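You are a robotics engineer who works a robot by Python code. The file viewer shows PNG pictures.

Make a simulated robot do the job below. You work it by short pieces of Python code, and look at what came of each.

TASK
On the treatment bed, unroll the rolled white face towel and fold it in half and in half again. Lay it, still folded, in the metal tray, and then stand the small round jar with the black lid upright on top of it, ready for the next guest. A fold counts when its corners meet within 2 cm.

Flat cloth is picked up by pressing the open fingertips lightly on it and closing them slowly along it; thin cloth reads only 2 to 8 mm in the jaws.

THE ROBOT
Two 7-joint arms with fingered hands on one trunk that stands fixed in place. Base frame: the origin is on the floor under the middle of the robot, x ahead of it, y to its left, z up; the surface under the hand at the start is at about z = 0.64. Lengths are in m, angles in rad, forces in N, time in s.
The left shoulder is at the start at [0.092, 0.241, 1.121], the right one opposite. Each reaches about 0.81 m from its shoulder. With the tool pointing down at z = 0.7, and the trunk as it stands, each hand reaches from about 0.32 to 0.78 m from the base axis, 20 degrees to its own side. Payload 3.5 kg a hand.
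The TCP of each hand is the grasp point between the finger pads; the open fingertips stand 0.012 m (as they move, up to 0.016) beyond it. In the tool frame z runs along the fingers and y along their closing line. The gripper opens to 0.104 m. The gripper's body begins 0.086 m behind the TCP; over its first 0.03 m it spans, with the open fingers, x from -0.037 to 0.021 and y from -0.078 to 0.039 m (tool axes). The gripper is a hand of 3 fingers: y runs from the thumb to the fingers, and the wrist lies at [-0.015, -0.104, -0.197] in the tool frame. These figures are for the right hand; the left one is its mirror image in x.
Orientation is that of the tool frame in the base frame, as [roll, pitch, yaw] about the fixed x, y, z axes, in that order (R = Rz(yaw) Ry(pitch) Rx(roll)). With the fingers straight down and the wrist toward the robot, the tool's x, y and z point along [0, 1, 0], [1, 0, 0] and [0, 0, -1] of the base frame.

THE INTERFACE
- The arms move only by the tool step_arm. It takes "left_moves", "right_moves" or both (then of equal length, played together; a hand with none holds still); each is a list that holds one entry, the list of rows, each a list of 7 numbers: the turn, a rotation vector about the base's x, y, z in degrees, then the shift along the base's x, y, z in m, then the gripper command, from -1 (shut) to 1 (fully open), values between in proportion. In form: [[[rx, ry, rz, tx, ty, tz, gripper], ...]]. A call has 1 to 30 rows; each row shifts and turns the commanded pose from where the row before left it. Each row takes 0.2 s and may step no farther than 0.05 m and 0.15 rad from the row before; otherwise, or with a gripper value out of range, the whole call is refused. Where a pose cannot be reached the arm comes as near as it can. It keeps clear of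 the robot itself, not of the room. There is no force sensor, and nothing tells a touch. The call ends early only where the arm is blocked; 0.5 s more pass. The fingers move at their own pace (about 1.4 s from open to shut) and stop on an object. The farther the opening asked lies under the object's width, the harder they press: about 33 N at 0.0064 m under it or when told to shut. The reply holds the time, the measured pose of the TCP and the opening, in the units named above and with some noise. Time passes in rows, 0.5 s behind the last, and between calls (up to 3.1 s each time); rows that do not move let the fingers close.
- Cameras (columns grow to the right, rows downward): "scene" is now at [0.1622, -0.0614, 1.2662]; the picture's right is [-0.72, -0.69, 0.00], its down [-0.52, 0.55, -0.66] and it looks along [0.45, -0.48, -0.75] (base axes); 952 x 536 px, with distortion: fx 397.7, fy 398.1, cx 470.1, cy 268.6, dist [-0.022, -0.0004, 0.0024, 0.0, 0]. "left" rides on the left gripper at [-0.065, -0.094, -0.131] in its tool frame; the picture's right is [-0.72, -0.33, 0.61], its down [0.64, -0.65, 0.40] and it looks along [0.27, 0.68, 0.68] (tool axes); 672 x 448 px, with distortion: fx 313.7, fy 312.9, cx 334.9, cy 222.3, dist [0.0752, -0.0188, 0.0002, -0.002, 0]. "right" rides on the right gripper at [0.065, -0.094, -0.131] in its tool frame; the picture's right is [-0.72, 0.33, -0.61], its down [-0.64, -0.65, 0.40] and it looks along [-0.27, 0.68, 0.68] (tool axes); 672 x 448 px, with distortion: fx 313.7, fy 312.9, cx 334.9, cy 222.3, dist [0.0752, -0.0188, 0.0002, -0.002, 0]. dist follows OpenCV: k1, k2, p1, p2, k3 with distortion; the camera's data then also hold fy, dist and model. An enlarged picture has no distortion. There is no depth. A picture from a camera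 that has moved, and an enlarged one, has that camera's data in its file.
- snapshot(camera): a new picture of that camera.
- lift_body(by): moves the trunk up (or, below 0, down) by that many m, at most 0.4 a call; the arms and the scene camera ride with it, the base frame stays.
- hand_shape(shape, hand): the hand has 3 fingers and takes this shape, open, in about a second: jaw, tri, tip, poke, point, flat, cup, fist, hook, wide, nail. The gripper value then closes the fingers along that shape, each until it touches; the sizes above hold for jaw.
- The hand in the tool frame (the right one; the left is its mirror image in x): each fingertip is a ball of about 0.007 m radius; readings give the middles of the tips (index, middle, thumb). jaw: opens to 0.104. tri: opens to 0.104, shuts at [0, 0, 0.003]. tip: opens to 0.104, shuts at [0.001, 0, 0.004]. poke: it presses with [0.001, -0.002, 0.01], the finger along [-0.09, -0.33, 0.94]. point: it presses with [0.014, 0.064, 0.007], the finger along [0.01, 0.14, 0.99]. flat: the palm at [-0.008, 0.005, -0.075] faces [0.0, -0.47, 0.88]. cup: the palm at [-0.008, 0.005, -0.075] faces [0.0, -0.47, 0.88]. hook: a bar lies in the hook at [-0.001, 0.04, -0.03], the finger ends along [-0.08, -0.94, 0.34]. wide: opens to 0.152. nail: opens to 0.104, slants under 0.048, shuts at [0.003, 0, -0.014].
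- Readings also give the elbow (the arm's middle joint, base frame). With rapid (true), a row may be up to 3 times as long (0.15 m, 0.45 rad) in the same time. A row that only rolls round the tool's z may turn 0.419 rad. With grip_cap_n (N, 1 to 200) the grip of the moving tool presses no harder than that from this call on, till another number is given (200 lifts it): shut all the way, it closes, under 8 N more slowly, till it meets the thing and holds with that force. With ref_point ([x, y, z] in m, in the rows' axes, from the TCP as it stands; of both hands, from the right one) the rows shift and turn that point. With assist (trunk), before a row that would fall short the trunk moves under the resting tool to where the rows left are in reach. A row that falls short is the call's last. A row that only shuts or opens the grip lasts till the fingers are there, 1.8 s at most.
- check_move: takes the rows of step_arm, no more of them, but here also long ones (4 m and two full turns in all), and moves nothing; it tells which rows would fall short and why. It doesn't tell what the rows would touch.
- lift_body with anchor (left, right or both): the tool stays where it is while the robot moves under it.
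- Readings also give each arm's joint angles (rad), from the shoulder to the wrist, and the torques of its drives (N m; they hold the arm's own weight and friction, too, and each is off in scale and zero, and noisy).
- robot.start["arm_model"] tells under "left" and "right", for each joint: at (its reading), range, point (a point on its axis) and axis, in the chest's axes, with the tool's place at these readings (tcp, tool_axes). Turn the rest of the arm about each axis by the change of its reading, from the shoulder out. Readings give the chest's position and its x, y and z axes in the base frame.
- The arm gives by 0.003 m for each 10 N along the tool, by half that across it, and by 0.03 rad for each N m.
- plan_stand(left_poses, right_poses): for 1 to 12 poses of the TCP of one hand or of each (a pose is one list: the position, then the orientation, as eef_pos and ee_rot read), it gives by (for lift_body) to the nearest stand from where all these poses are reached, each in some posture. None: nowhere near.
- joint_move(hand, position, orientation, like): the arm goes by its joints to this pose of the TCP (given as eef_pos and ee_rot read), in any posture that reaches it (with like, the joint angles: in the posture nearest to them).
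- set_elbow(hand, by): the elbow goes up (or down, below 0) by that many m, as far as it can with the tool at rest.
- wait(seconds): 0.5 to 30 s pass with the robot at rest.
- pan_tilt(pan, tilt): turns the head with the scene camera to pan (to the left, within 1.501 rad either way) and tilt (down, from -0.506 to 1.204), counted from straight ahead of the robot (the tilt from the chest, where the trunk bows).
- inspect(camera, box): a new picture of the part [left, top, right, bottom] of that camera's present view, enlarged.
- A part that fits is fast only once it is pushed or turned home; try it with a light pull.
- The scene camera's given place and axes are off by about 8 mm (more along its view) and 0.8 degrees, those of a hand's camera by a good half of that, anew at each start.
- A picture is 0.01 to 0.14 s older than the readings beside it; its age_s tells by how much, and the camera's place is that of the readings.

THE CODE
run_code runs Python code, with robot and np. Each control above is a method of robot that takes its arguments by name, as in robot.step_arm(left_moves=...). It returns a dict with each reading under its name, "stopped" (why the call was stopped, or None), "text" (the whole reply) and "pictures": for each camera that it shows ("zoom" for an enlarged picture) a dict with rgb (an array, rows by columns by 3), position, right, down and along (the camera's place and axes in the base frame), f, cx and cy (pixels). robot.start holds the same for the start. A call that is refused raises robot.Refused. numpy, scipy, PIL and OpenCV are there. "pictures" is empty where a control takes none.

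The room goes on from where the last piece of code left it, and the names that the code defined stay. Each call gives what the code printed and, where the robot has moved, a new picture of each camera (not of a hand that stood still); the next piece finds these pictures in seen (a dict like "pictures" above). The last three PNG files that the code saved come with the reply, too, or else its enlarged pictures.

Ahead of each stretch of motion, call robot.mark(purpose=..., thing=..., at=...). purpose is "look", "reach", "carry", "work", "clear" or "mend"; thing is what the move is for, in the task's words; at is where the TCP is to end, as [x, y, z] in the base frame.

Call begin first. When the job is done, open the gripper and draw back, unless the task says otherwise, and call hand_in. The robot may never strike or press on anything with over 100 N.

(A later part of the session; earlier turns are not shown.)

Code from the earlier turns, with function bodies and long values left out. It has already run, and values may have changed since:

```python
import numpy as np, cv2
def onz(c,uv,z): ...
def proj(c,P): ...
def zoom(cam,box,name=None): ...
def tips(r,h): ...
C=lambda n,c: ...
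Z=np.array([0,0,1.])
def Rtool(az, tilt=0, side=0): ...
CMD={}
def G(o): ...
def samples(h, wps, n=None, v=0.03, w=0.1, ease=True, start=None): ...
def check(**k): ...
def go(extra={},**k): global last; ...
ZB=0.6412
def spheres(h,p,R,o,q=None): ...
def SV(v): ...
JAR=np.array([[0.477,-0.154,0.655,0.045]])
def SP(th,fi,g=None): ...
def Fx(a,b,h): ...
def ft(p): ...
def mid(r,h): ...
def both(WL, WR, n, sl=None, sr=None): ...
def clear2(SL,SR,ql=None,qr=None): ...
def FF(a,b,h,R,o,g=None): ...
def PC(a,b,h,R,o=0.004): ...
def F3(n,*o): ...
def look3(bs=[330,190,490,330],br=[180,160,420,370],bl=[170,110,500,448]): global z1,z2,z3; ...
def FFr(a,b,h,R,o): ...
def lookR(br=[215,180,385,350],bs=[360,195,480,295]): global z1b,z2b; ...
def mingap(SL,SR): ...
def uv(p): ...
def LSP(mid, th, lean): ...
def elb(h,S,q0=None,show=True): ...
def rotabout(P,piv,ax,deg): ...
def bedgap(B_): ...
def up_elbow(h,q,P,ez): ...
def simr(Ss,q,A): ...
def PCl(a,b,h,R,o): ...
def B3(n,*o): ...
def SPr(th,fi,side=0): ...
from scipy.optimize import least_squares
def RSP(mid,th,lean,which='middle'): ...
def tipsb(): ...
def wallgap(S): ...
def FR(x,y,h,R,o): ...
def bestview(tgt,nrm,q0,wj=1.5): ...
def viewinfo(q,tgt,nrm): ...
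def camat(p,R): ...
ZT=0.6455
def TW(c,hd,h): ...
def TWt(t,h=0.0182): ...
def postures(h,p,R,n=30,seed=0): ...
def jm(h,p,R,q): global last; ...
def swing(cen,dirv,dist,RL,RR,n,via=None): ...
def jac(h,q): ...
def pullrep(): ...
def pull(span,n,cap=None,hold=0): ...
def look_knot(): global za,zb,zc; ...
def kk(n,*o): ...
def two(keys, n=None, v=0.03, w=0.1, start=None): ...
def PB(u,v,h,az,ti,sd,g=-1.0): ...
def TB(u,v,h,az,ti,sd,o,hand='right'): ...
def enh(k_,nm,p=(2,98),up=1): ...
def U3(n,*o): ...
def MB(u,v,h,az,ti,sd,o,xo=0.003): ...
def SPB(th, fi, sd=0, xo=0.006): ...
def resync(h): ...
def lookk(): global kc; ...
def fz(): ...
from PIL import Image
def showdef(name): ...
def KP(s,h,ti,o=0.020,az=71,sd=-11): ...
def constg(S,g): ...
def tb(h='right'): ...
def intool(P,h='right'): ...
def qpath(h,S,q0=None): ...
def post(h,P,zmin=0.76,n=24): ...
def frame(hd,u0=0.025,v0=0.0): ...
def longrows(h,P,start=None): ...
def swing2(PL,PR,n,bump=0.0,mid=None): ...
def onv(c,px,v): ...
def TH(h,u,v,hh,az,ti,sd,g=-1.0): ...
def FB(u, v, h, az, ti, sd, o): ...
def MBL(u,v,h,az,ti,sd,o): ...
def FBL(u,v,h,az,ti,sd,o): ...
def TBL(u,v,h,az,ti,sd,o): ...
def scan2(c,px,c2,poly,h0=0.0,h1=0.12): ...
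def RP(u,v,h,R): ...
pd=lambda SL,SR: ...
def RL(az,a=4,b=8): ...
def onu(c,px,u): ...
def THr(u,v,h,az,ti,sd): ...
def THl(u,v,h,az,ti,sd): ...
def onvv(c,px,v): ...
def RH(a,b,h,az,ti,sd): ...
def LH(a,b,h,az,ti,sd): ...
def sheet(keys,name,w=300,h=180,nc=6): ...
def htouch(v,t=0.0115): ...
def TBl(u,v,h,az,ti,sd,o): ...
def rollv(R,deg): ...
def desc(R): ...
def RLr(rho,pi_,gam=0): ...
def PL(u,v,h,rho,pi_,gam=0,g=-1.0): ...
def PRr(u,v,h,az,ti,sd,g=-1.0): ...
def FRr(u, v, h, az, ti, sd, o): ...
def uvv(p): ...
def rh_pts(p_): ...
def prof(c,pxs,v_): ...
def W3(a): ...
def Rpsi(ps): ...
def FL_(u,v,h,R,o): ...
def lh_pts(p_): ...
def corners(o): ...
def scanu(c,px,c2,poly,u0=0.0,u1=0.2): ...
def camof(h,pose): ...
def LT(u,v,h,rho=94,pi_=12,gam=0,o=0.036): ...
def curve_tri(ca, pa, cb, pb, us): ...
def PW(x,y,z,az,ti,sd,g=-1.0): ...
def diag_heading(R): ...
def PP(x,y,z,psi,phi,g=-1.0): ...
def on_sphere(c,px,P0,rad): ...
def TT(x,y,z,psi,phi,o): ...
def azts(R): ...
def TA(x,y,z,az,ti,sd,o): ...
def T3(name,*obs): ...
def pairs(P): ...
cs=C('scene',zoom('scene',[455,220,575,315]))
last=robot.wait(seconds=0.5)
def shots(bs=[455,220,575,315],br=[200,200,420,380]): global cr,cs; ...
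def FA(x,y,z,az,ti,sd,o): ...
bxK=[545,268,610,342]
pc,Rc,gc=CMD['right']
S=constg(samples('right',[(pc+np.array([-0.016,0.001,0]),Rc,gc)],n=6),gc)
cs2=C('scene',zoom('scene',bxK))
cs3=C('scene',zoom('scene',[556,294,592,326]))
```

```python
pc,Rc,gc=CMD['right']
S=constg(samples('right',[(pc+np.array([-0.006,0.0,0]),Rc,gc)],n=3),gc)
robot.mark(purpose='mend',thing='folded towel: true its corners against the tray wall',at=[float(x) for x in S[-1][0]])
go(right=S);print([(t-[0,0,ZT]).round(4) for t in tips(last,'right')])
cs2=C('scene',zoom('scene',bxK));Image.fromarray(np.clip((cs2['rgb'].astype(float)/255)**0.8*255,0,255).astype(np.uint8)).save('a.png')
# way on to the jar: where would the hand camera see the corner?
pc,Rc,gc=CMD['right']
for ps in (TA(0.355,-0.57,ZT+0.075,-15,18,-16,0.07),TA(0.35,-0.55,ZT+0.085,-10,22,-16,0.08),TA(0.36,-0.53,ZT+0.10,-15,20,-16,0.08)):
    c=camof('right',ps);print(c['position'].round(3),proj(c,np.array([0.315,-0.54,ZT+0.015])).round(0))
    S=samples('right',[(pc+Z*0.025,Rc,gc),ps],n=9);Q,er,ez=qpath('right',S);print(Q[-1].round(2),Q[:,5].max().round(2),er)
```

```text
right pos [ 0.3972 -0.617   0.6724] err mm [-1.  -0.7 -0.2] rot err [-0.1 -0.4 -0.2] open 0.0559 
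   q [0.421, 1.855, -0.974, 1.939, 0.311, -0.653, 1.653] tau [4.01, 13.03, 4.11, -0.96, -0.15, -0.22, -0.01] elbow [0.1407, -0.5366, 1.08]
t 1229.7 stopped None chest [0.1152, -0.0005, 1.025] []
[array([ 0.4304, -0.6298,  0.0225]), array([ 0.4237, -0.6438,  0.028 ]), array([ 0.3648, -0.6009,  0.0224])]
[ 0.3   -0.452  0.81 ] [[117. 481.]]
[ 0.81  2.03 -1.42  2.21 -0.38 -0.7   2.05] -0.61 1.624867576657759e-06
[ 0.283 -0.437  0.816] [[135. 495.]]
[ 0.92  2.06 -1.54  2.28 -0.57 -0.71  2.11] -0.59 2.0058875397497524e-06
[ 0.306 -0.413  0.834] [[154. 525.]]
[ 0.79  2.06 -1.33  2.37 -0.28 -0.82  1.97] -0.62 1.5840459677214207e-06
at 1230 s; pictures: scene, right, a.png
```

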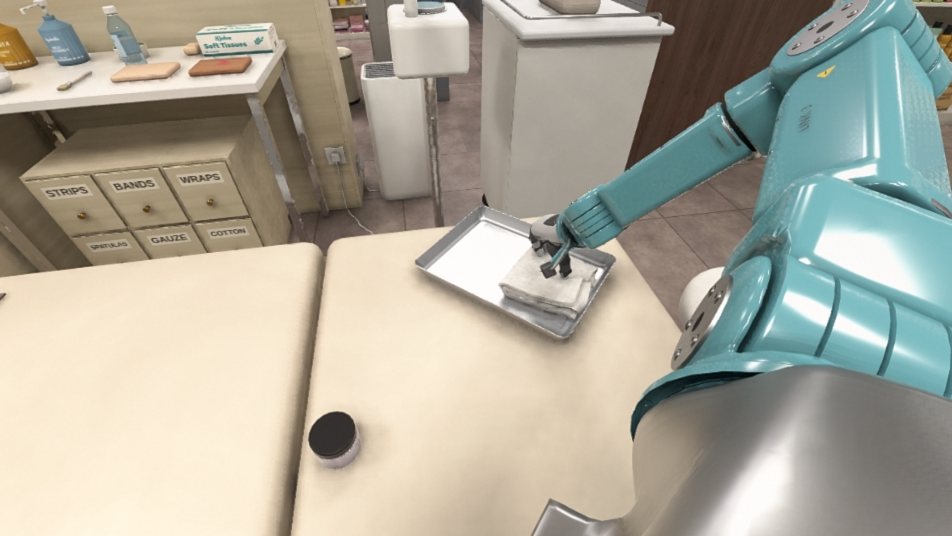

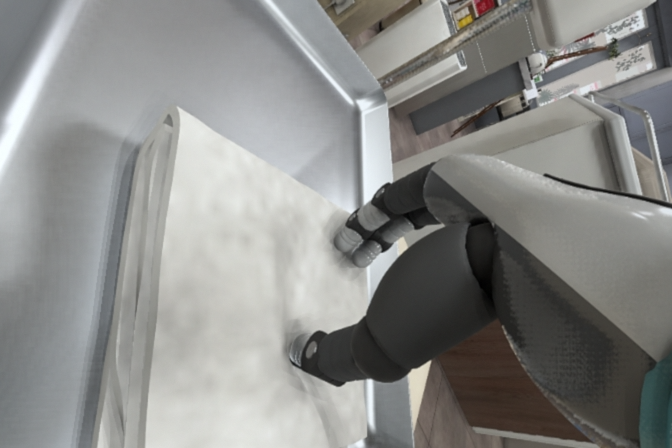

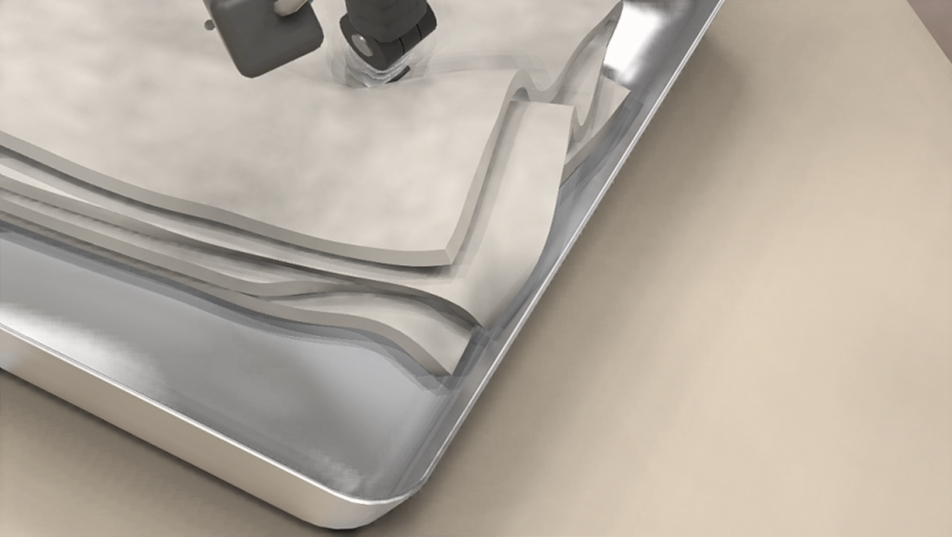

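```python
pc,Rc,gc=CMD['right']
ps=TA(0.312,-0.552,ZT+0.072,-4,20,-16,0.056)
c=camof('right',ps);print(c['position'].round(3),proj(c,np.array([0.315,-0.54,ZT+0.02])).round(0))
S=constg(samples('right',[(pc+Z*0.02,Rc,gc),(pc+np.array([-0.012,0.012,0.045]),Rtool(-22,7,-16),gc),ps],n=13),gc)
r=check(right=S);w_=wallgap(S);Q,er,ez=qpath('right',S);print(Q[-1].round(2),Q[:,5].max().round(2),er)
A=np.array([spheres('right',s[0],s[1],(s[2]+1)*0.052) for s in S]);print((A[:,20,:3]-[0,0,ZT]).round(3)[::2].tolist())
if 'every row' in r['text'] and w_>0.008:
    robot.mark(purpose='clear',thing='folded towel in the tray',at=[float(x) for x in S[-1][0]])
    go(right=S)
    cs2=C('scene',zoom('scene',[553,290,595,328]));Image.fromarray(np.clip((cs2['rgb'].astype(float)/255)**0.8*255,0,255).astype(np.uint8)).save('a.png')
    cf=C('right',robot.snapshot(camera='right')['pictures']['right']);q=proj(cf,np.array([0.318,-0.542,ZT+0.018]))[0]
    cr2=C('right',zoom('right',[int(q[0]-55),int(min(q[1]-45,358)),int(q[0]+65),int(min(q[1]+45,448))],'b.png'))
```

```text
[ 0.226 -0.446  0.802] [[207. 355.]]
every row is in reach
right fingertips at the last pose, as now bent (base frame): [[0.378, -0.552, 0.739], [0.375, -0.568, 0.743], [0.31, -0.553, 0.717]]
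tray gap 0.037
[ 1.07  2.14 -1.8   2.26 -0.93 -0.6   2.28] -0.58 1.7091674036660407e-06
[[0.367, -0.601, 0.027], [0.365, -0.6, 0.05], [0.353, -0.592, 0.065], [0.342, -0.582, 0.07], [0.33, -0.571, 0.072], [0.318, -0.558, 0.073], [0.312, -0.552, 0.072]]
right pos [ 0.3427 -0.5534  0.7329] err mm [-1.2  0.   0.7] rot err [ 0.2 -0.3 -0.5] open 0.0559 
   q [1.042, 2.126, -1.791, 2.251, -0.934, -0.618, 2.297] tau [-0.96, 8.97, 4.08, 0.47, -0.1, -0.58, 0.07] elbow [0.037, -0.5143, 1.118]
t 1232.8 stopped None chest [0.1114, 0.0008, 1.0273] []
at 1233 s; pictures: scene, right, a.png, b.png
```

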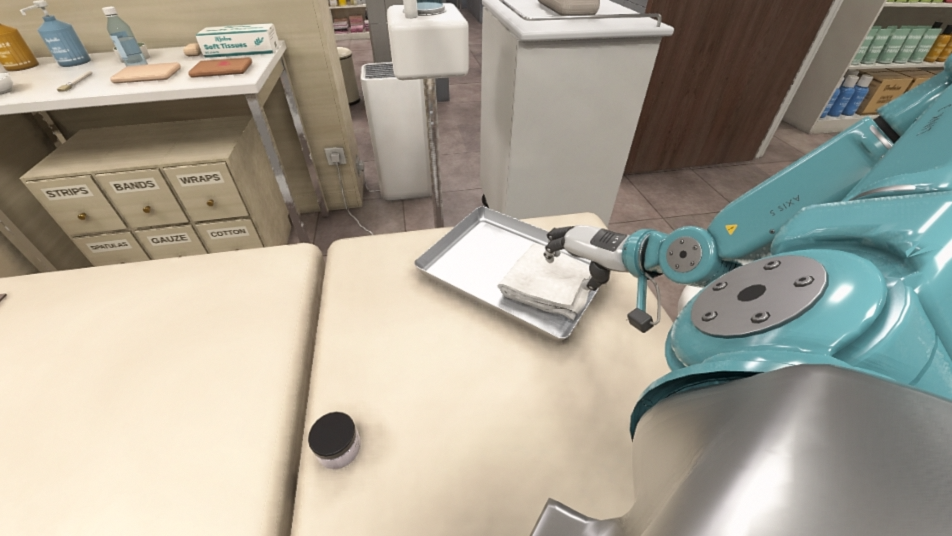

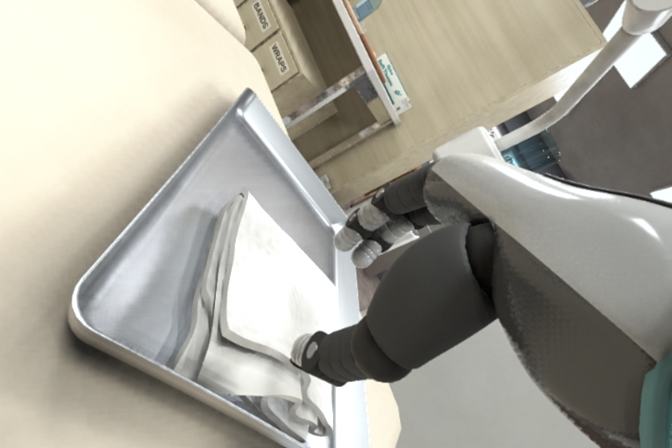

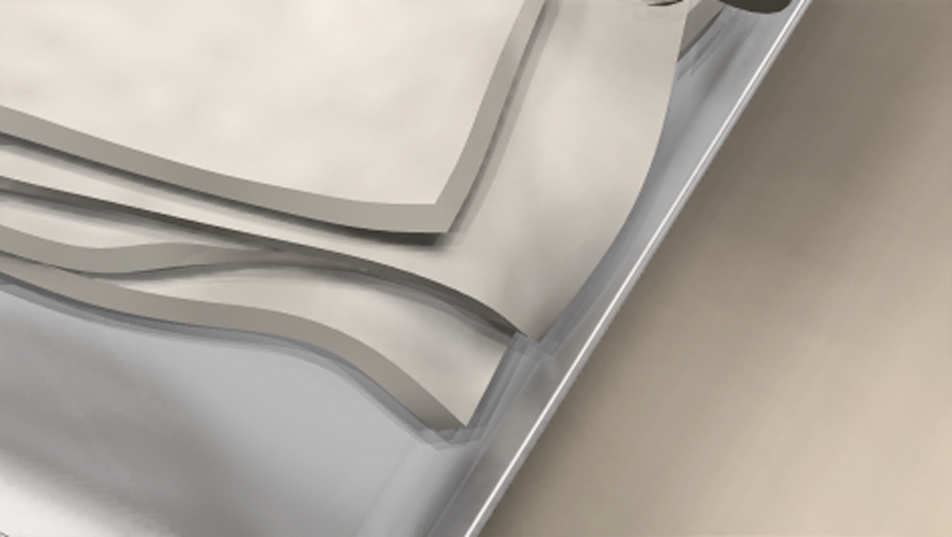

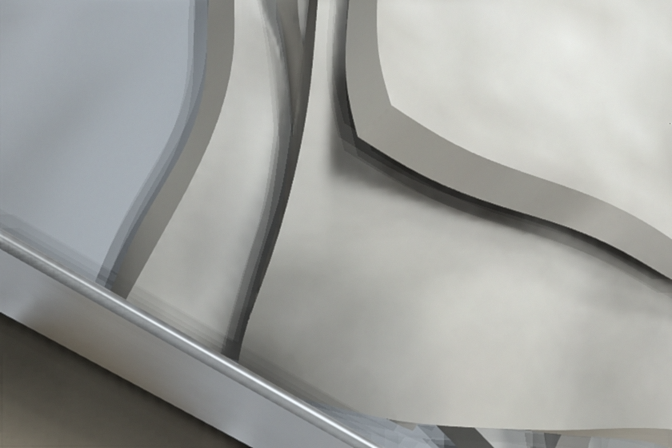

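```python
K1t=T3('K1 top',(cr2,(391,104)),(cs2,(436,205)));K1b=T3('K1 bot',(cr2,(358,136)),(cs2,(446,232)))
for k,px,line in (('K2',(467,426),((180,205),(125,298))),('K3',(534,340),((262,280),(238,360)))):
    a,b=np.array(line,float)
    for z in (0.0,0.004,0.008,0.012,0.016):
        P_=onz(cs2,px,ZT+z);q=proj(cr2,P_)[0];d=np.cross(np.r_[(b-a)/np.linalg.norm(b-a),0],np.r_[q-a,0])[2]
        print(k,z,P_.round(4),q.round(0),'off line %.0f px'%d)
```

```text
K1 top [ 0.3212 -0.5328  0.037 ]  [0.0, 0.0]
K1 bot [ 0.3194 -0.5335  0.0325]  [0.0001, 0.0001]
K2 0.0 [ 0.3116 -0.5358  0.6455] [127. 307.] off line -7 px
K2 0.004 [ 0.3107 -0.5323  0.6495] [125. 289.] off line 5 px
K2 0.008 [ 0.3099 -0.5289  0.6535] [123. 270.] off line 16 px
K2 0.012 [ 0.3091 -0.5254  0.6575] [120. 250.] off line 29 px
K2 0.016 [ 0.3083 -0.5219  0.6615] [118. 229.] off line 42 px
K3 0.0 [ 0.3105 -0.5534  0.6455] [246. 387.] off line -15 px
K3 0.004 [ 0.3097 -0.5498  0.6495] [245. 371.] off line -10 px
K3 0.008 [ 0.3089 -0.5462  0.6535] [244. 354.] off line -4 px
K3 0.012 [ 0.3081 -0.5426  0.6575] [244. 336.] off line 1 px
K3 0.016 [ 0.3073 -0.539   0.6615] [243. 317.] off line 7 px
at 1233 s; pictures: none, as the robot has not moved
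```

```python
cj=C('scene',zoom('scene',[293,400,373,480],'a.png'))
cs=C('scene',zoom('scene',[485,230,605,330]));Image.fromarray(np.clip((cs['rgb'].astype(float)/255)**0.9*255,0,255).astype(np.uint8)).save('b.png')
print(np.array(JAR).round(3))
```

```text
[[ 0.477 -0.154  0.655  0.045]]
at 1233 s; pictures: a.png, b.png
```

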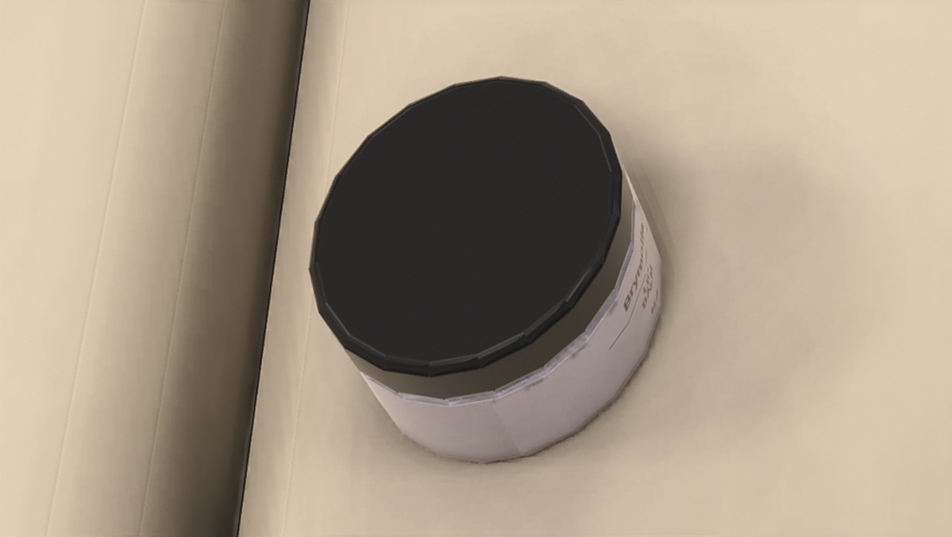

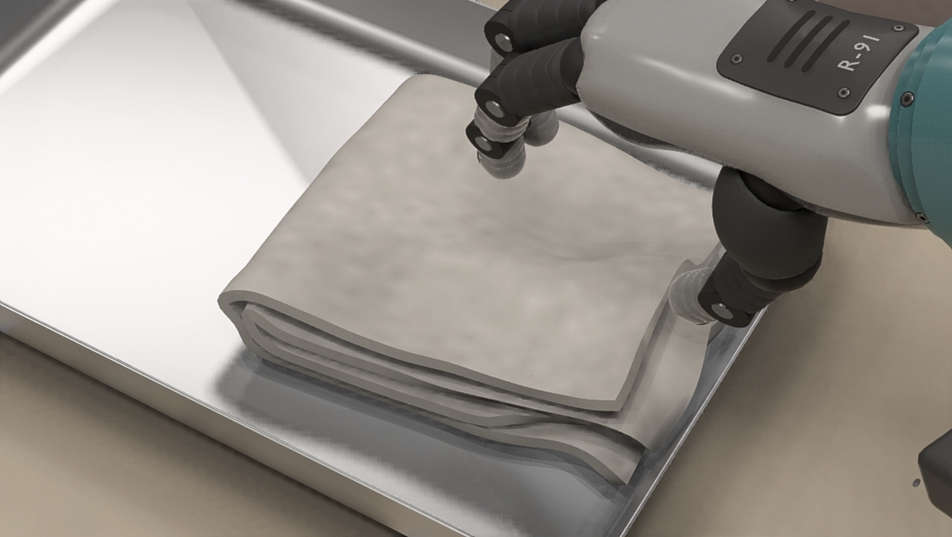

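```python
base=[(405,434),(445,456),(485,462),(522,457),(565,438),(608,408),(640,367),(658,325)]
shoul=[(366,376),(400,395),(446,402),(495,396),(545,372),(587,340),(616,297),(634,245)]
lid=[(310,268),(316,222),(340,173),(368,135),(408,103),(455,84),(502,77),(546,83),(586,103),(610,135),(621,175)]
def fitj(x):
    cx,cy,rb,rl,zs,zt=x;out=[]
    for pts,z,r in ((base,ZB,rb),(shoul,zs,rb),(lid,zt,rl)):
        for p in pts: P_=onz(cj,p,z);out.append(np.hypot(P_[0]-cx,P_[1]-cy)-r)
    return out
s_=least_squares(fitj,[0.477,-0.154,0.033,0.033,0.67,0.686]);print(s_.x.round(4),np.abs(s_.fun).max().round(4))
for k,px,z in (('crease hem',(220,299),0.022),('far vertex',(420,74),0.016),('far edge',(655,165),0.022)): print(k,onz(cs,px,ZT+z).round(4))
def ortho(c,z,x0,x1,y0,y1,s=1500):
    xs=np.arange(x0,x1,1/s);ys=np.arange(y0,y1,1/s);Xx,Yy=np.meshgrid(xs,ys);Pp=np.c_[Xx.ravel(),Yy.ravel(),np.full(Xx.size,z)]
    q=proj(c,Pp).astype(np.float32);g=c['rgb'].astype(np.float32).mean(2)
    im=cv2.remap(g,q[:,0].reshape(Xx.shape),q[:,1].reshape(Xx.shape),cv2.INTER_LINEAR)
    return cv2.GaussianBlur(im,(0,0),1.5)-cv2.GaussianBlur(im,(0,0),7)
crT=C('right',zoom('right',[200,180,380,400]))
zs=np.arange(0.008,0.045,0.001)
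for y in (-0.545,-0.57,-0.595,-0.62):
    row=[]
    for x in (0.35,0.375,0.40,0.425):
        sc=[]
        for z in zs:
            a=ortho(cs,ZT+z,x-0.014,x+0.014,y-0.014,y+0.014);b=ortho(crT,ZT+z,x-0.014,x+0.014,y-0.014,y+0.014)
            sc.append(np.corrcoef(a.ravel(),b.ravel())[0,1])
        i=int(np.nanargmax(sc));row.append('%.3f(%.2f)'%(zs[i],sc[i]))
    print(y,row)
```

```text
[ 0.4785 -0.1541  0.0289  0.0289  0.6697  0.684 ] 0.0004
crease hem [ 0.4536 -0.5123  0.6675]
far vertex [ 0.4584 -0.6641  0.6615]
far edge [ 0.3612 -0.6601  0.6675]
-0.545 ['0.027(0.97)', '0.019(0.91)', '0.023(0.88)', '0.023(0.92)']
-0.57 ['0.035(0.83)', '0.033(0.86)', '0.028(0.71)', '0.024(0.80)']
-0.595 ['0.014(0.31)', '0.011(0.32)', '0.023(0.71)', '0.022(0.75)']
-0.62 ['0.030(0.16)', '0.040(0.21)', '0.040(0.32)', '0.019(0.28)']
at 1233 s; pictures: 2464_zoom.png
```

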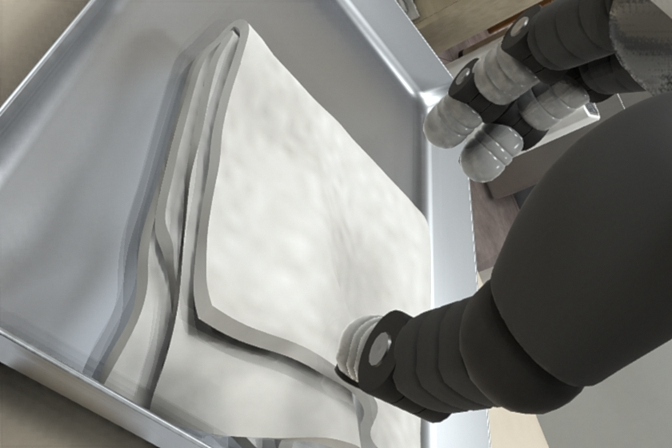

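```python
JX,JY=0.4785,-0.1541;sdJ=-14;hg=0.020
def JP(x,y,zb,az,g,sd=sdJ,ti=0):
    # pose for a jar whose base centre is at (x,y,zb)
    R=Rtool(az,ti,sd);return (np.array([x,y,zb+hg])-R@np.array([-0.0024,0,0.0035]),R,g)
for azj in (5,20):
    Sa=samples('right',[JP(0.41,-0.50,0.735,-8,G(0.07),ti=12),JP(0.495,-0.34,0.74,azj/2,G(0.088),ti=4),JP(JX+0.002,JY-0.012,0.705,azj,G(0.09)),JP(JX,JY,0.675,azj,G(0.09)),JP(JX,JY,ZB,azj,G(0.09))],n=22)
    Sb=samples('right',[JP(JX,JY,0.672,azj,-1),JP(JX+0.012,JY-0.07,0.715,azj-4,-1),JP(0.475,-0.42,0.725,-10,-1),JP(0.408,-0.595,0.70,-18,-1),JP(0.400,-0.610,0.68,-18,-1),JP(0.400,-0.610,ZT+0.017,-18,-1)],start=Sa[-1],n=26)
    Q,er,ez=qpath('right',Sa+Sb);print(azj,round(er,4),round(ez,3),'q6max',Q[:,5].max().round(2),'q4max',Q[:,3].max().round(2));print(Q[[7,14,21,30,38,-1]].round(2))
    check(right=Sa+Sb)
```

```text
5 0.0 0.8 q6max -0.47 q4max 2.43
[[ 0.45  1.85 -0.65  2.41  0.35 -0.89  1.4 ]
 [ 0.91  0.81 -0.83  2.42  0.36 -1.82  0.87]
 [ 0.86  0.58 -1.09  2.21  0.08 -1.76  0.96]
 [ 0.85  0.93 -0.74  2.38  0.42 -1.76  0.91]
 [ 0.59  1.76 -0.7   2.22  0.68 -0.95  1.14]
 [ 0.67  1.87 -1.15  1.92  0.44 -0.48  1.34]]
every row is in reach
right fingertips at the last pose, as now bent (base frame): [[0.435, -0.614, 0.68], [0.43, -0.63, 0.684], [0.366, -0.597, 0.682]]
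20 0.0 0.803 q6max -0.47 q4max 2.44
[[ 0.42  1.89 -0.66  2.4   0.31 -0.8   1.42]
 [ 0.84  0.89 -0.74  2.44  0.44 -1.64  0.69]
 [ 0.79  0.67 -1.01  2.26  0.15 -1.56  0.71]
 [ 0.78  1.   -0.67  2.4   0.49 -1.59  0.75]
 [ 0.53  1.77 -0.66  2.22  0.68 -0.94  1.16]
 [ 0.63  1.87 -1.13  1.92  0.43 -0.48  1.36]]
every row is in reach
right fingertips at the last pose, as now bent (base frame): [[0.435, -0.614, 0.68], [0.43, -0.63, 0.684], [0.366, -0.597, 0.682]]
at 1233 s; pictures: scene
```

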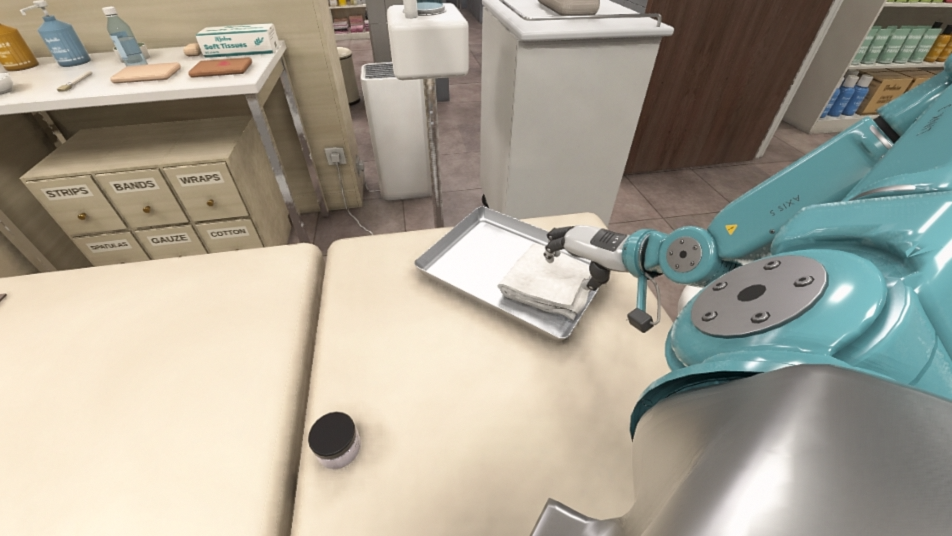

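```python
azj=20
Sa=samples('right',[JP(0.41,-0.50,0.735,-6,G(0.07),ti=12),JP(0.495,-0.34,0.74,azj/2,G(0.088),ti=4),JP(JX+0.002,JY-0.012,0.705,azj,G(0.09)),JP(JX,JY,0.675,azj,G(0.09)),JP(JX,JY,ZB,azj,G(0.09))],n=25)
r=check(right=Sa)
if 'every row' in r['text']:
    robot.mark(purpose='reach',thing='small round jar with the black lid',at=[float(x) for x in Sa[-1][0]])
    go(right=Sa);print([t.round(4) for t in tips(last,'right')],[round(float(np.hypot(t[0]-JX,t[1]-JY)),4) for t in tips(last,'right')])
    cs=C('scene',zoom('scene',[485,230,605,330]));Image.fromarray(np.clip((cs['rgb'].astype(float)/255)**0.9*255,0,255).astype(np.uint8)).save('b.png')
```

```text
every row is in reach
right fingertips at the last pose, as now bent (base frame): [[0.508, -0.135, 0.658], [0.513, -0.151, 0.663], [0.443, -0.165, 0.661]]
right pos [ 0.4764 -0.1508  0.6637] err mm [-1.   0.3 -0.3] rot err [-0.2 -0.2 -0.3] open 0.0903 
   q [0.703, 0.62, -0.927, 2.271, 0.105, -1.581, 0.639] tau [7.31, 1.6, 4.28, 3.85, -0.43, 0.41, 0.04] elbow [0.2437, -0.3978, 0.7854]
t 1238.2 stopped None chest [0.112, -0.0008, 1.026] []
[array([ 0.5233, -0.1287,  0.6584]), array([ 0.5295, -0.145 ,  0.6633]), array([ 0.4273, -0.1686,  0.6607])] [0.0515, 0.0518, 0.0532]
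at 1238 s; pictures: scene, right, b.png
```

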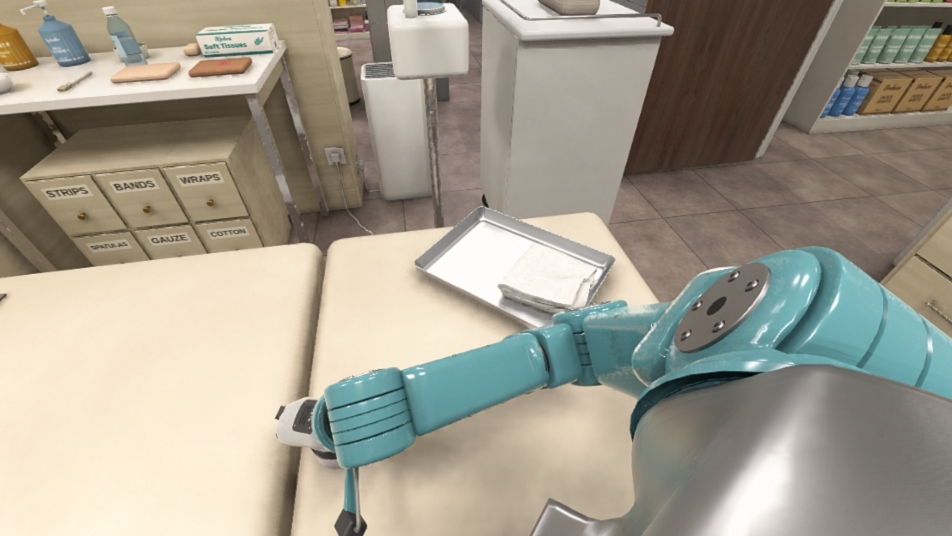

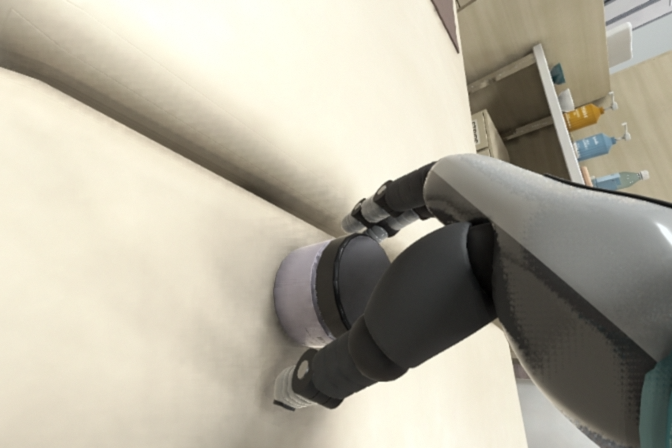

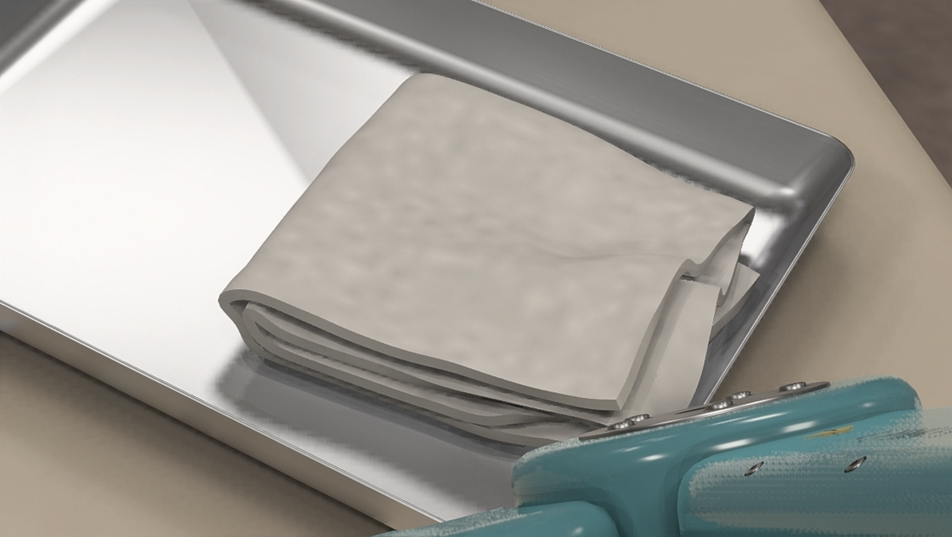

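```python
cf_tray=cf
pc,Rc,gc=CMD['right']
go(right=[(pc,Rc,-1.0)],extra=dict(grip_cap_n=12))
print([t.round(4) for t in tips(last,'right')],[round(float(np.hypot(t[0]-JX,t[1]-JY)),4) for t in tips(last,'right')])
cr=C('right',zoom('right',[240,190,440,400],'b.png'))
Image.fromarray(cf_tray['rgb'][360:448,230:362]).resize((1056,704),Image.LANCZOS).save('a.png')
```

```text
right pos [ 0.4764 -0.1507  0.6639] err mm [-1.   0.4 -0.1] rot err [-0.2 -0.2 -0.3] open 0.0516 
   q [0.703, 0.62, -0.927, 2.271, 0.105, -1.581, 0.639] tau [7.31, 1.83, 4.0, 3.89, -0.63, 0.46, 0.07] elbow [0.2437, -0.3978, 0.7854]
t 1240.1 stopped None chest [0.112, -0.0008, 1.0259] []
[array([ 0.5048, -0.1344,  0.6586]), array([ 0.5107, -0.151 ,  0.6622]), array([ 0.4445, -0.1626,  0.6612])] [0.0328, 0.0323, 0.035]
at 1240 s; pictures: scene, right, b.png, a.png
```

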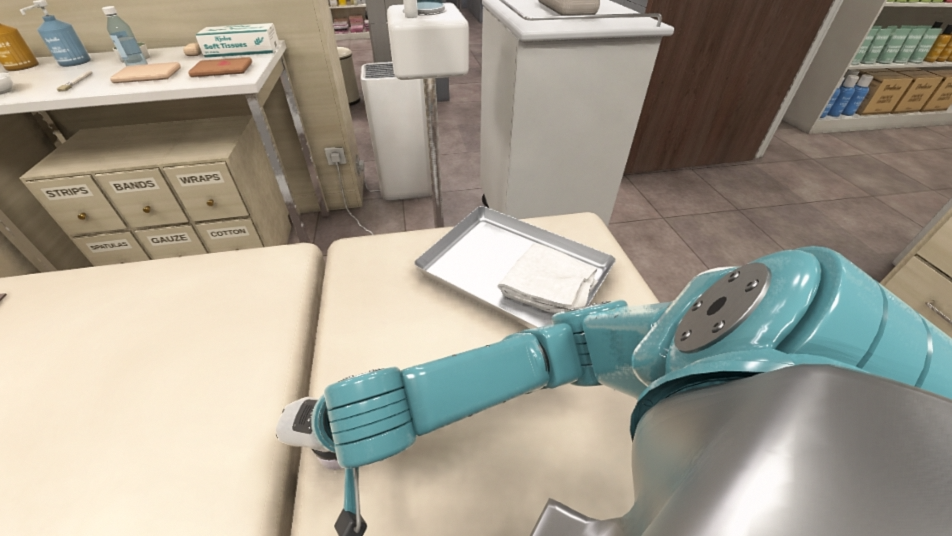

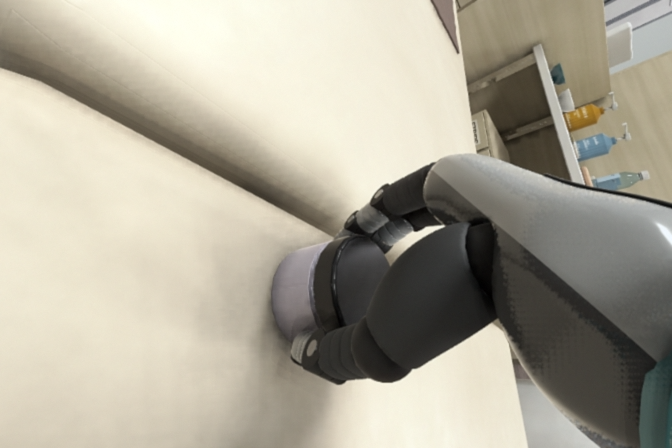

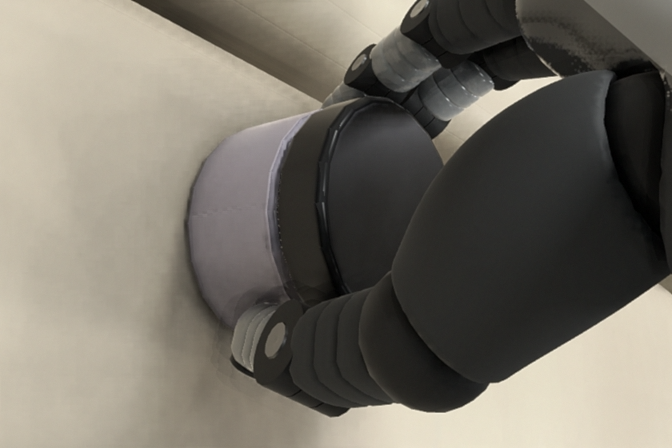

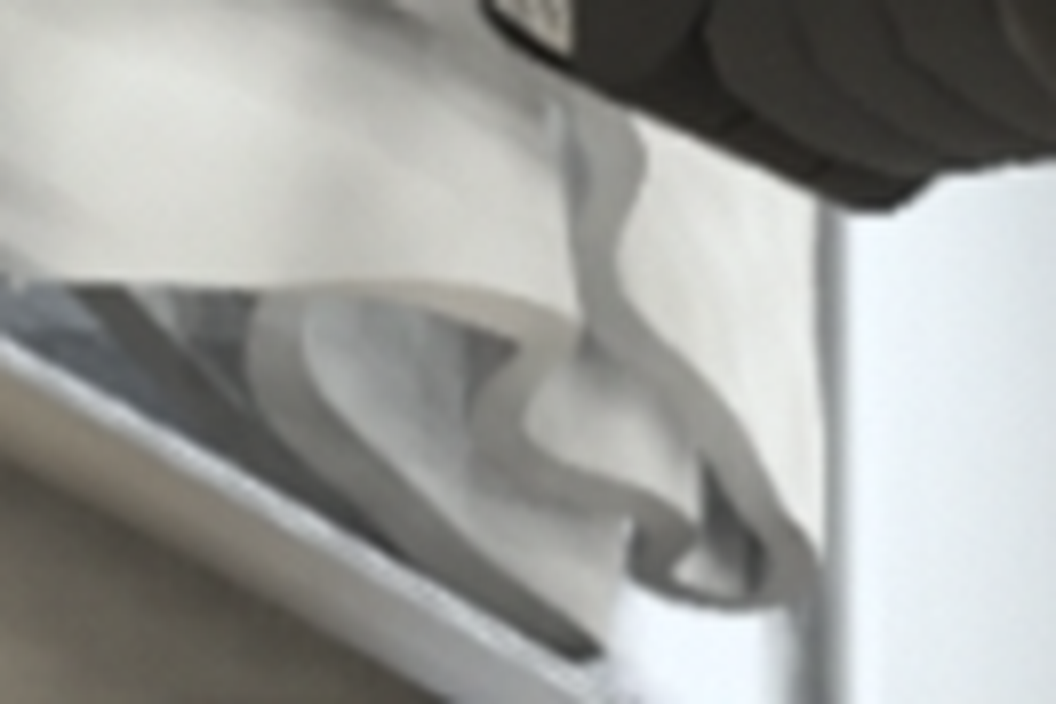

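```python
def up(px): return (230+(px[0]+0.5)/8-0.5,360+(px[1]+0.5)/8-0.5)
a=T3('top loop',(cf_tray,up((800,590))),(cs,(753,208)))
b=T3('bottom loop',(cf_tray,up((603,655))),(cs,(759,275)))
pairs(dict(top=a,bottom=b))
cs4=C('scene',zoom('scene',[572,258,606,292]));Image.fromarray(np.clip((cs4['rgb'].astype(float)/255)**0.9*255,0,255).astype(np.uint8)).save('a.png')
```

```text
top loop [ 0.3271 -0.678   0.0057]  [0.0009, 0.0009]
bottom loop [ 0.3121 -0.646   0.0059]  [0.0009, 0.0009]
top bottom plan 0.0353  3d 0.0353 [ 0.015  -0.032  -0.0002]
at 1240 s; pictures: a.png
```

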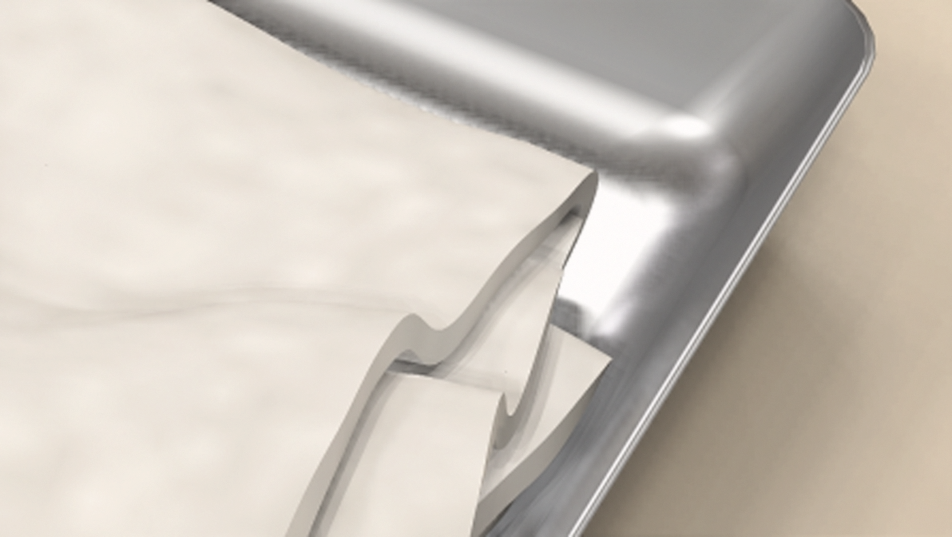

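```python
TX,TY=0.381,-0.613
for azt in (-14,-4,4):
    Sb=samples('right',[JP(JX,JY,0.672,azj,-1),JP(JX+0.012,JY-0.07,0.715,azj-3,-1),JP(0.47,-0.42,0.725,(azj+azt)/2-3,-1),JP(TX+0.012,TY+0.018,0.705,azt,-1),JP(TX,TY,0.688,azt,-1),JP(TX,TY,ZT+0.021,azt,-1)],n=28)
    Q,er,ez=qpath('right',Sb);c=camof('right',Sb[-1])
    print(azt,round(er,4),'q6max',Q[:,5].max().round(2),Q[-1].round(2),c['position'].round(3),proj(c,np.array([[0.322,-0.66,ZT+0.02],[0.311,-0.64,ZT+0.01],[0.32,-0.533,ZT+0.035]])).round(0).tolist())
```

```text
-14 0.0 q6max -1.04 [-0.44  0.84  0.8   1.95  0.79 -1.04  0.05] [ 0.313 -0.495  0.801] [[334.0, 419.0], [293.0, 434.0], [116.0, 362.0]]
-4 0.0 q6max -0.19 [ 0.81  1.94 -1.35  1.9   0.33 -0.22  1.22] [ 0.294 -0.509  0.801] [[319.0, 431.0], [274.0, 438.0], [113.0, 304.0]]
4 0.0 q6max -0.05 [ 0.83  1.94 -1.37  1.85  0.44 -0.08  0.99] [ 0.28  -0.522  0.801] [[305.0, 438.0], [257.0, 439.0], [118.0, 261.0]]
at 1240 s; pictures: none, as the robot has not moved
```

```python
azt=-14
Sb=samples('right',[JP(JX+0.001,JY-0.001,0.670,azj,-1),JP(JX+0.025,JY-0.07,0.708,azj-3,-1),JP(0.510,-0.36,0.715,2,-1),JP(0.46,-0.52,0.712,-10,-1),JP(TX+0.010,TY+0.010,0.700,azt,-1),JP(TX,TY,ZT+0.038,azt,-1)],n=28)
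Q,er,ez=qpath('right',Sb);print(round(er,4),round(ez,3),'max step',np.abs(np.diff(Q,axis=0)).max().round(2),'q4max',Q[:,3].max().round(2));print(Q[::4].round(2),Q[-1].round(2))
r=check(right=Sb)
if 'every row' in r['text'] and np.abs(np.diff(Q,axis=0)).max()<0.25:
    robot.mark(purpose='carry',thing='jar onto the folded towel',at=[float(x) for x in JP(TX,TY,ZT+0.018,azt,-1)[0]])
    go(right=Sb);print([(t-[0,0,ZT]).round(4) for t in tips(last,'right')])
    shots(bs=[485,215,615,330],br=[200,190,440,448])
```

```text
0.0 0.787 max step 0.21 q4max 2.35
[[ 0.72  0.62 -0.92  2.27  0.13 -1.59  0.63]
 [ 0.79  0.64 -0.83  2.34  0.25 -1.7   0.61]
 [ 0.74  0.88 -0.6   2.34  0.45 -1.59  0.6 ]
 [ 0.58  1.12 -0.39  2.26  0.57 -1.43  0.67]
 [ 0.28  1.61 -0.31  2.18  0.69 -0.99  0.95]
 [ 0.42  1.93 -0.74  2.09  0.63 -0.61  1.22]
 [ 0.6   2.02 -1.1   2.01  0.44 -0.39  1.37]] [ 0.66  1.99 -1.19  1.97  0.36 -0.36  1.4 ]
every row is in reach
right fingertips at the last pose, as now bent (base frame): [[0.413, -0.614, 0.701], [0.409, -0.63, 0.705], [0.348, -0.603, 0.703]]
right pos [ 0.3806 -0.6114  0.7054] err mm [-1.2 -1.5 -0.9] rot err [ 0.  -0.2 -0.2] open 0.0494 
   q [0.648, 1.998, -1.196, 1.977, 0.316, -0.353, 1.454] tau [3.52, 12.28, 4.41, -1.5, -0.29, -0.24, 0.04] elbow [0.1103, -0.5249, 1.1206]
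t 1246.3 stopped None chest [0.115, 0.0005, 1.0255] []
[array([ 0.4113, -0.6146,  0.0543]), array([ 0.4079, -0.6302,  0.0592]), array([ 0.3475, -0.6035,  0.0571])]
at 1246 s; pictures: scene, right, a.png, b.png
```

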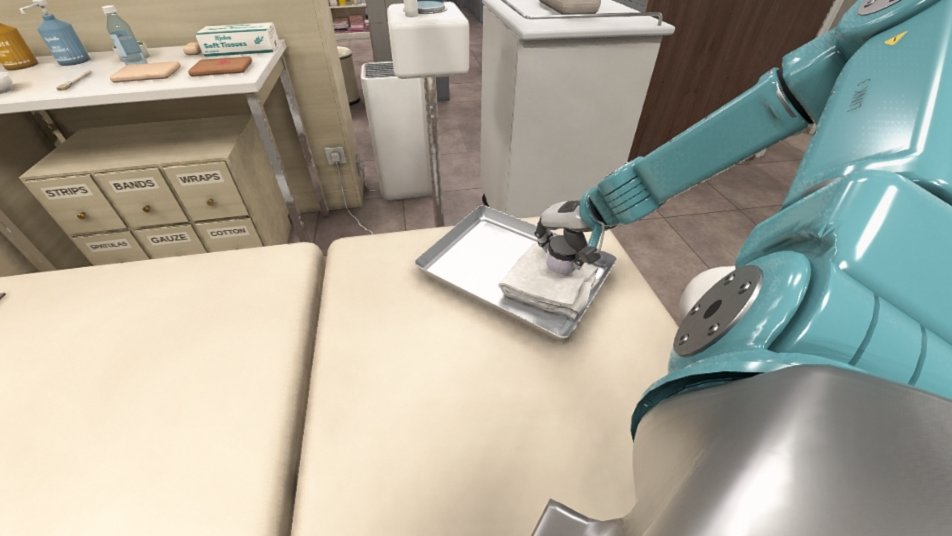

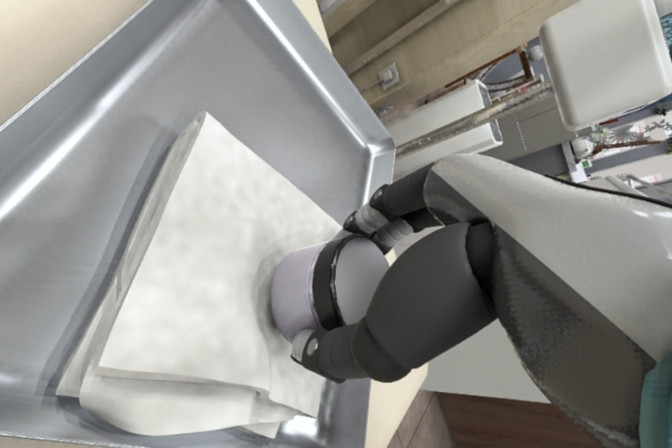

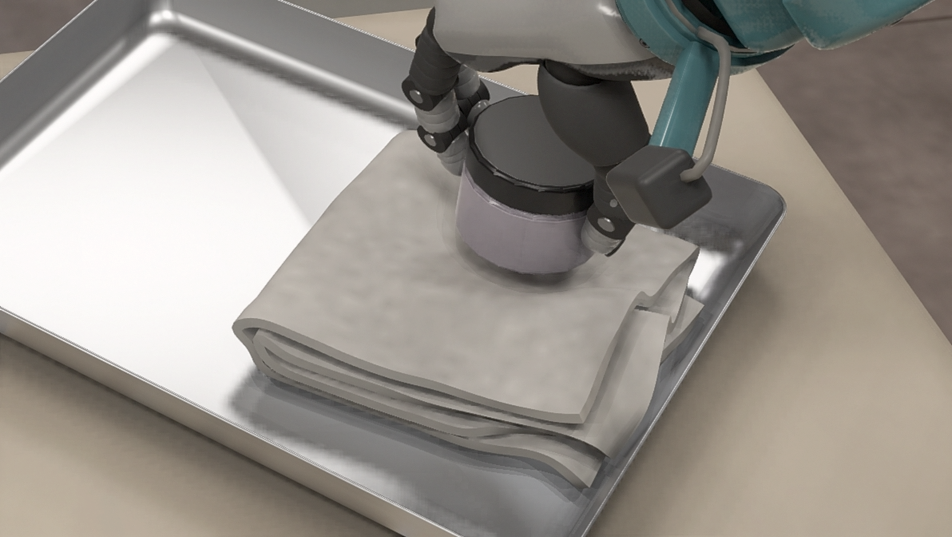

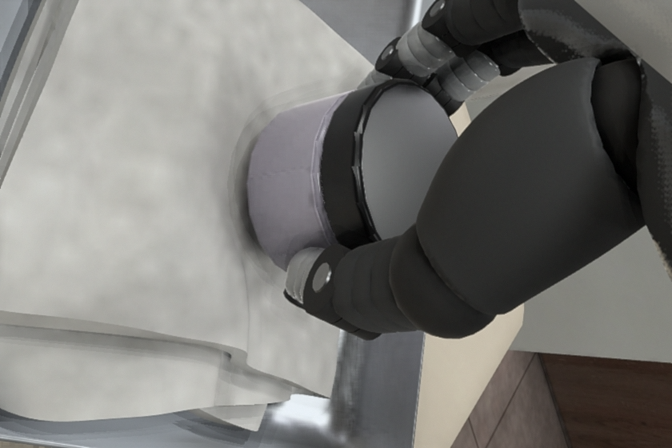

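```python
crK=C('right',zoom('right',[30,345,150,435],'b.png'))
crL=C('right',zoom('right',[240,375,350,448],'c.png'))
csK=C('scene',zoom('scene',[548,258,612,328]));Image.fromarray(np.clip((csK['rgb'].astype(float)/255)**0.85*255,0,255).astype(np.uint8)).save('a.png')
```

```text
at 1246 s; pictures: b.png, c.png, a.png
```

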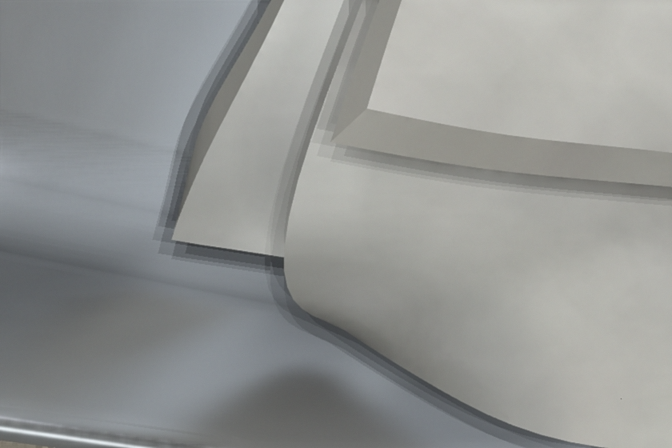

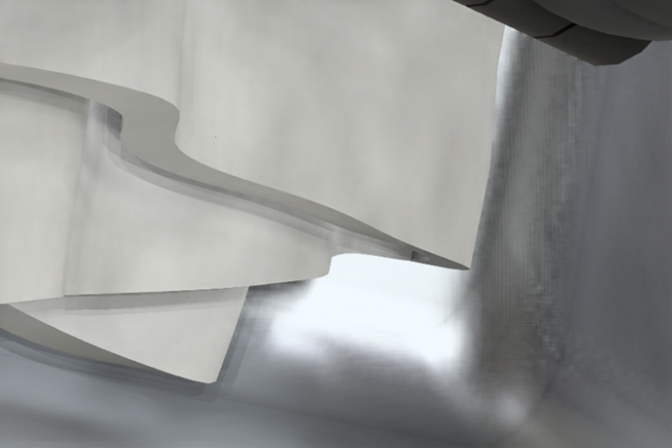

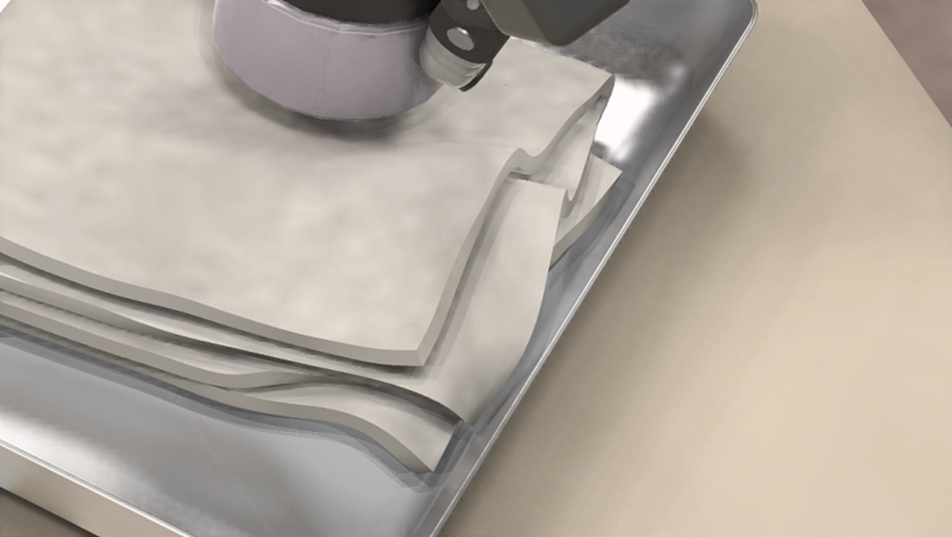

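```python
K1t=T3('K1 top',(crK,(367,108)),(csK,(418,350)));K1b=T3('K1 bot',(crK,(335,140)),(csK,(421,365)))
K2=T3('K2',(crK,(172,240)),(csK,(433,470)))
for z in (0.004,0.008,0.012):
    P_=onz(csK,(465,423),ZT+z);print('K3',P_.round(4),proj(crK,P_).round(0))
for p3 in ((800,590),(818,575),(812,550)):
    a=T3('top loop',(crL,(470,268)),(cf_tray,up(p3)),(csK,(613,74)))
b=T3('bottom loop',(crL,(215,382)),(cf_tray,up((603,655))),(csK,(622,172)))
for z in (0.01,0.02,0.03): print(z,onz(crL,(470,268),ZT+z).round(4),onz(csK,(613,74),ZT+z).round(4),onz(cf_tray,up((815,570)),ZT+z).round(4),'|',onz(crL,(215,382),ZT+z).round(4),onz(csK,(622,172),ZT+z).round(4),onz(cf_tray,up((603,655)),ZT+z).round(4))
```

```text
K1 top [ 0.3197 -0.5288  0.0416]  [0.0004, 0.0004]
K1 bot [ 0.318  -0.5291  0.0374]  [0.0007, 0.0007]
K2 [ 0.3102 -0.5317  0.0051]  [0.0006, 0.0006]
K3 [ 0.3109 -0.5494  0.6495] [[407. 273.]]
K3 [ 0.3101 -0.5457  0.6535] [[373. 278.]]
K3 [ 0.3093 -0.5421  0.6575] [[337. 284.]]
top loop [ 0.3248 -0.6727  0.0097]  [0.0012, 0.0007, 0.0018]
top loop [ 0.3241 -0.6686  0.0137]  [0.001, 0.0012, 0.0015]
top loop [ 0.324  -0.6654  0.0159]  [0.0008, 0.0003, 0.0011]
bottom loop [ 0.3097 -0.6396  0.011 ]  [0.0008, 0.0011, 0.0014]
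0.01 [ 0.3237 -0.6715  0.6555] [ 0.3265 -0.6729  0.6555] [ 0.3264 -0.6753  0.6555] | [ 0.3092 -0.6397  0.6555] [ 0.3113 -0.6406  0.6555] [ 0.3096 -0.6419  0.6555]
0.02 [ 0.323  -0.6604  0.6655] [ 0.3242 -0.6613  0.6655] [ 0.3193 -0.6594  0.6655] | [ 0.3094 -0.6306  0.6655] [ 0.3093 -0.6297  0.6655] [ 0.3036 -0.6282  0.6655]
0.03 [ 0.3222 -0.6493  0.6755] [ 0.3219 -0.6498  0.6755] [ 0.3122 -0.6435  0.6755] | [ 0.3095 -0.6214  0.6755] [ 0.3072 -0.6188  0.6755] [ 0.2976 -0.6146  0.6755]
at 1246 s; pictures: none, as the robot has not moved
```

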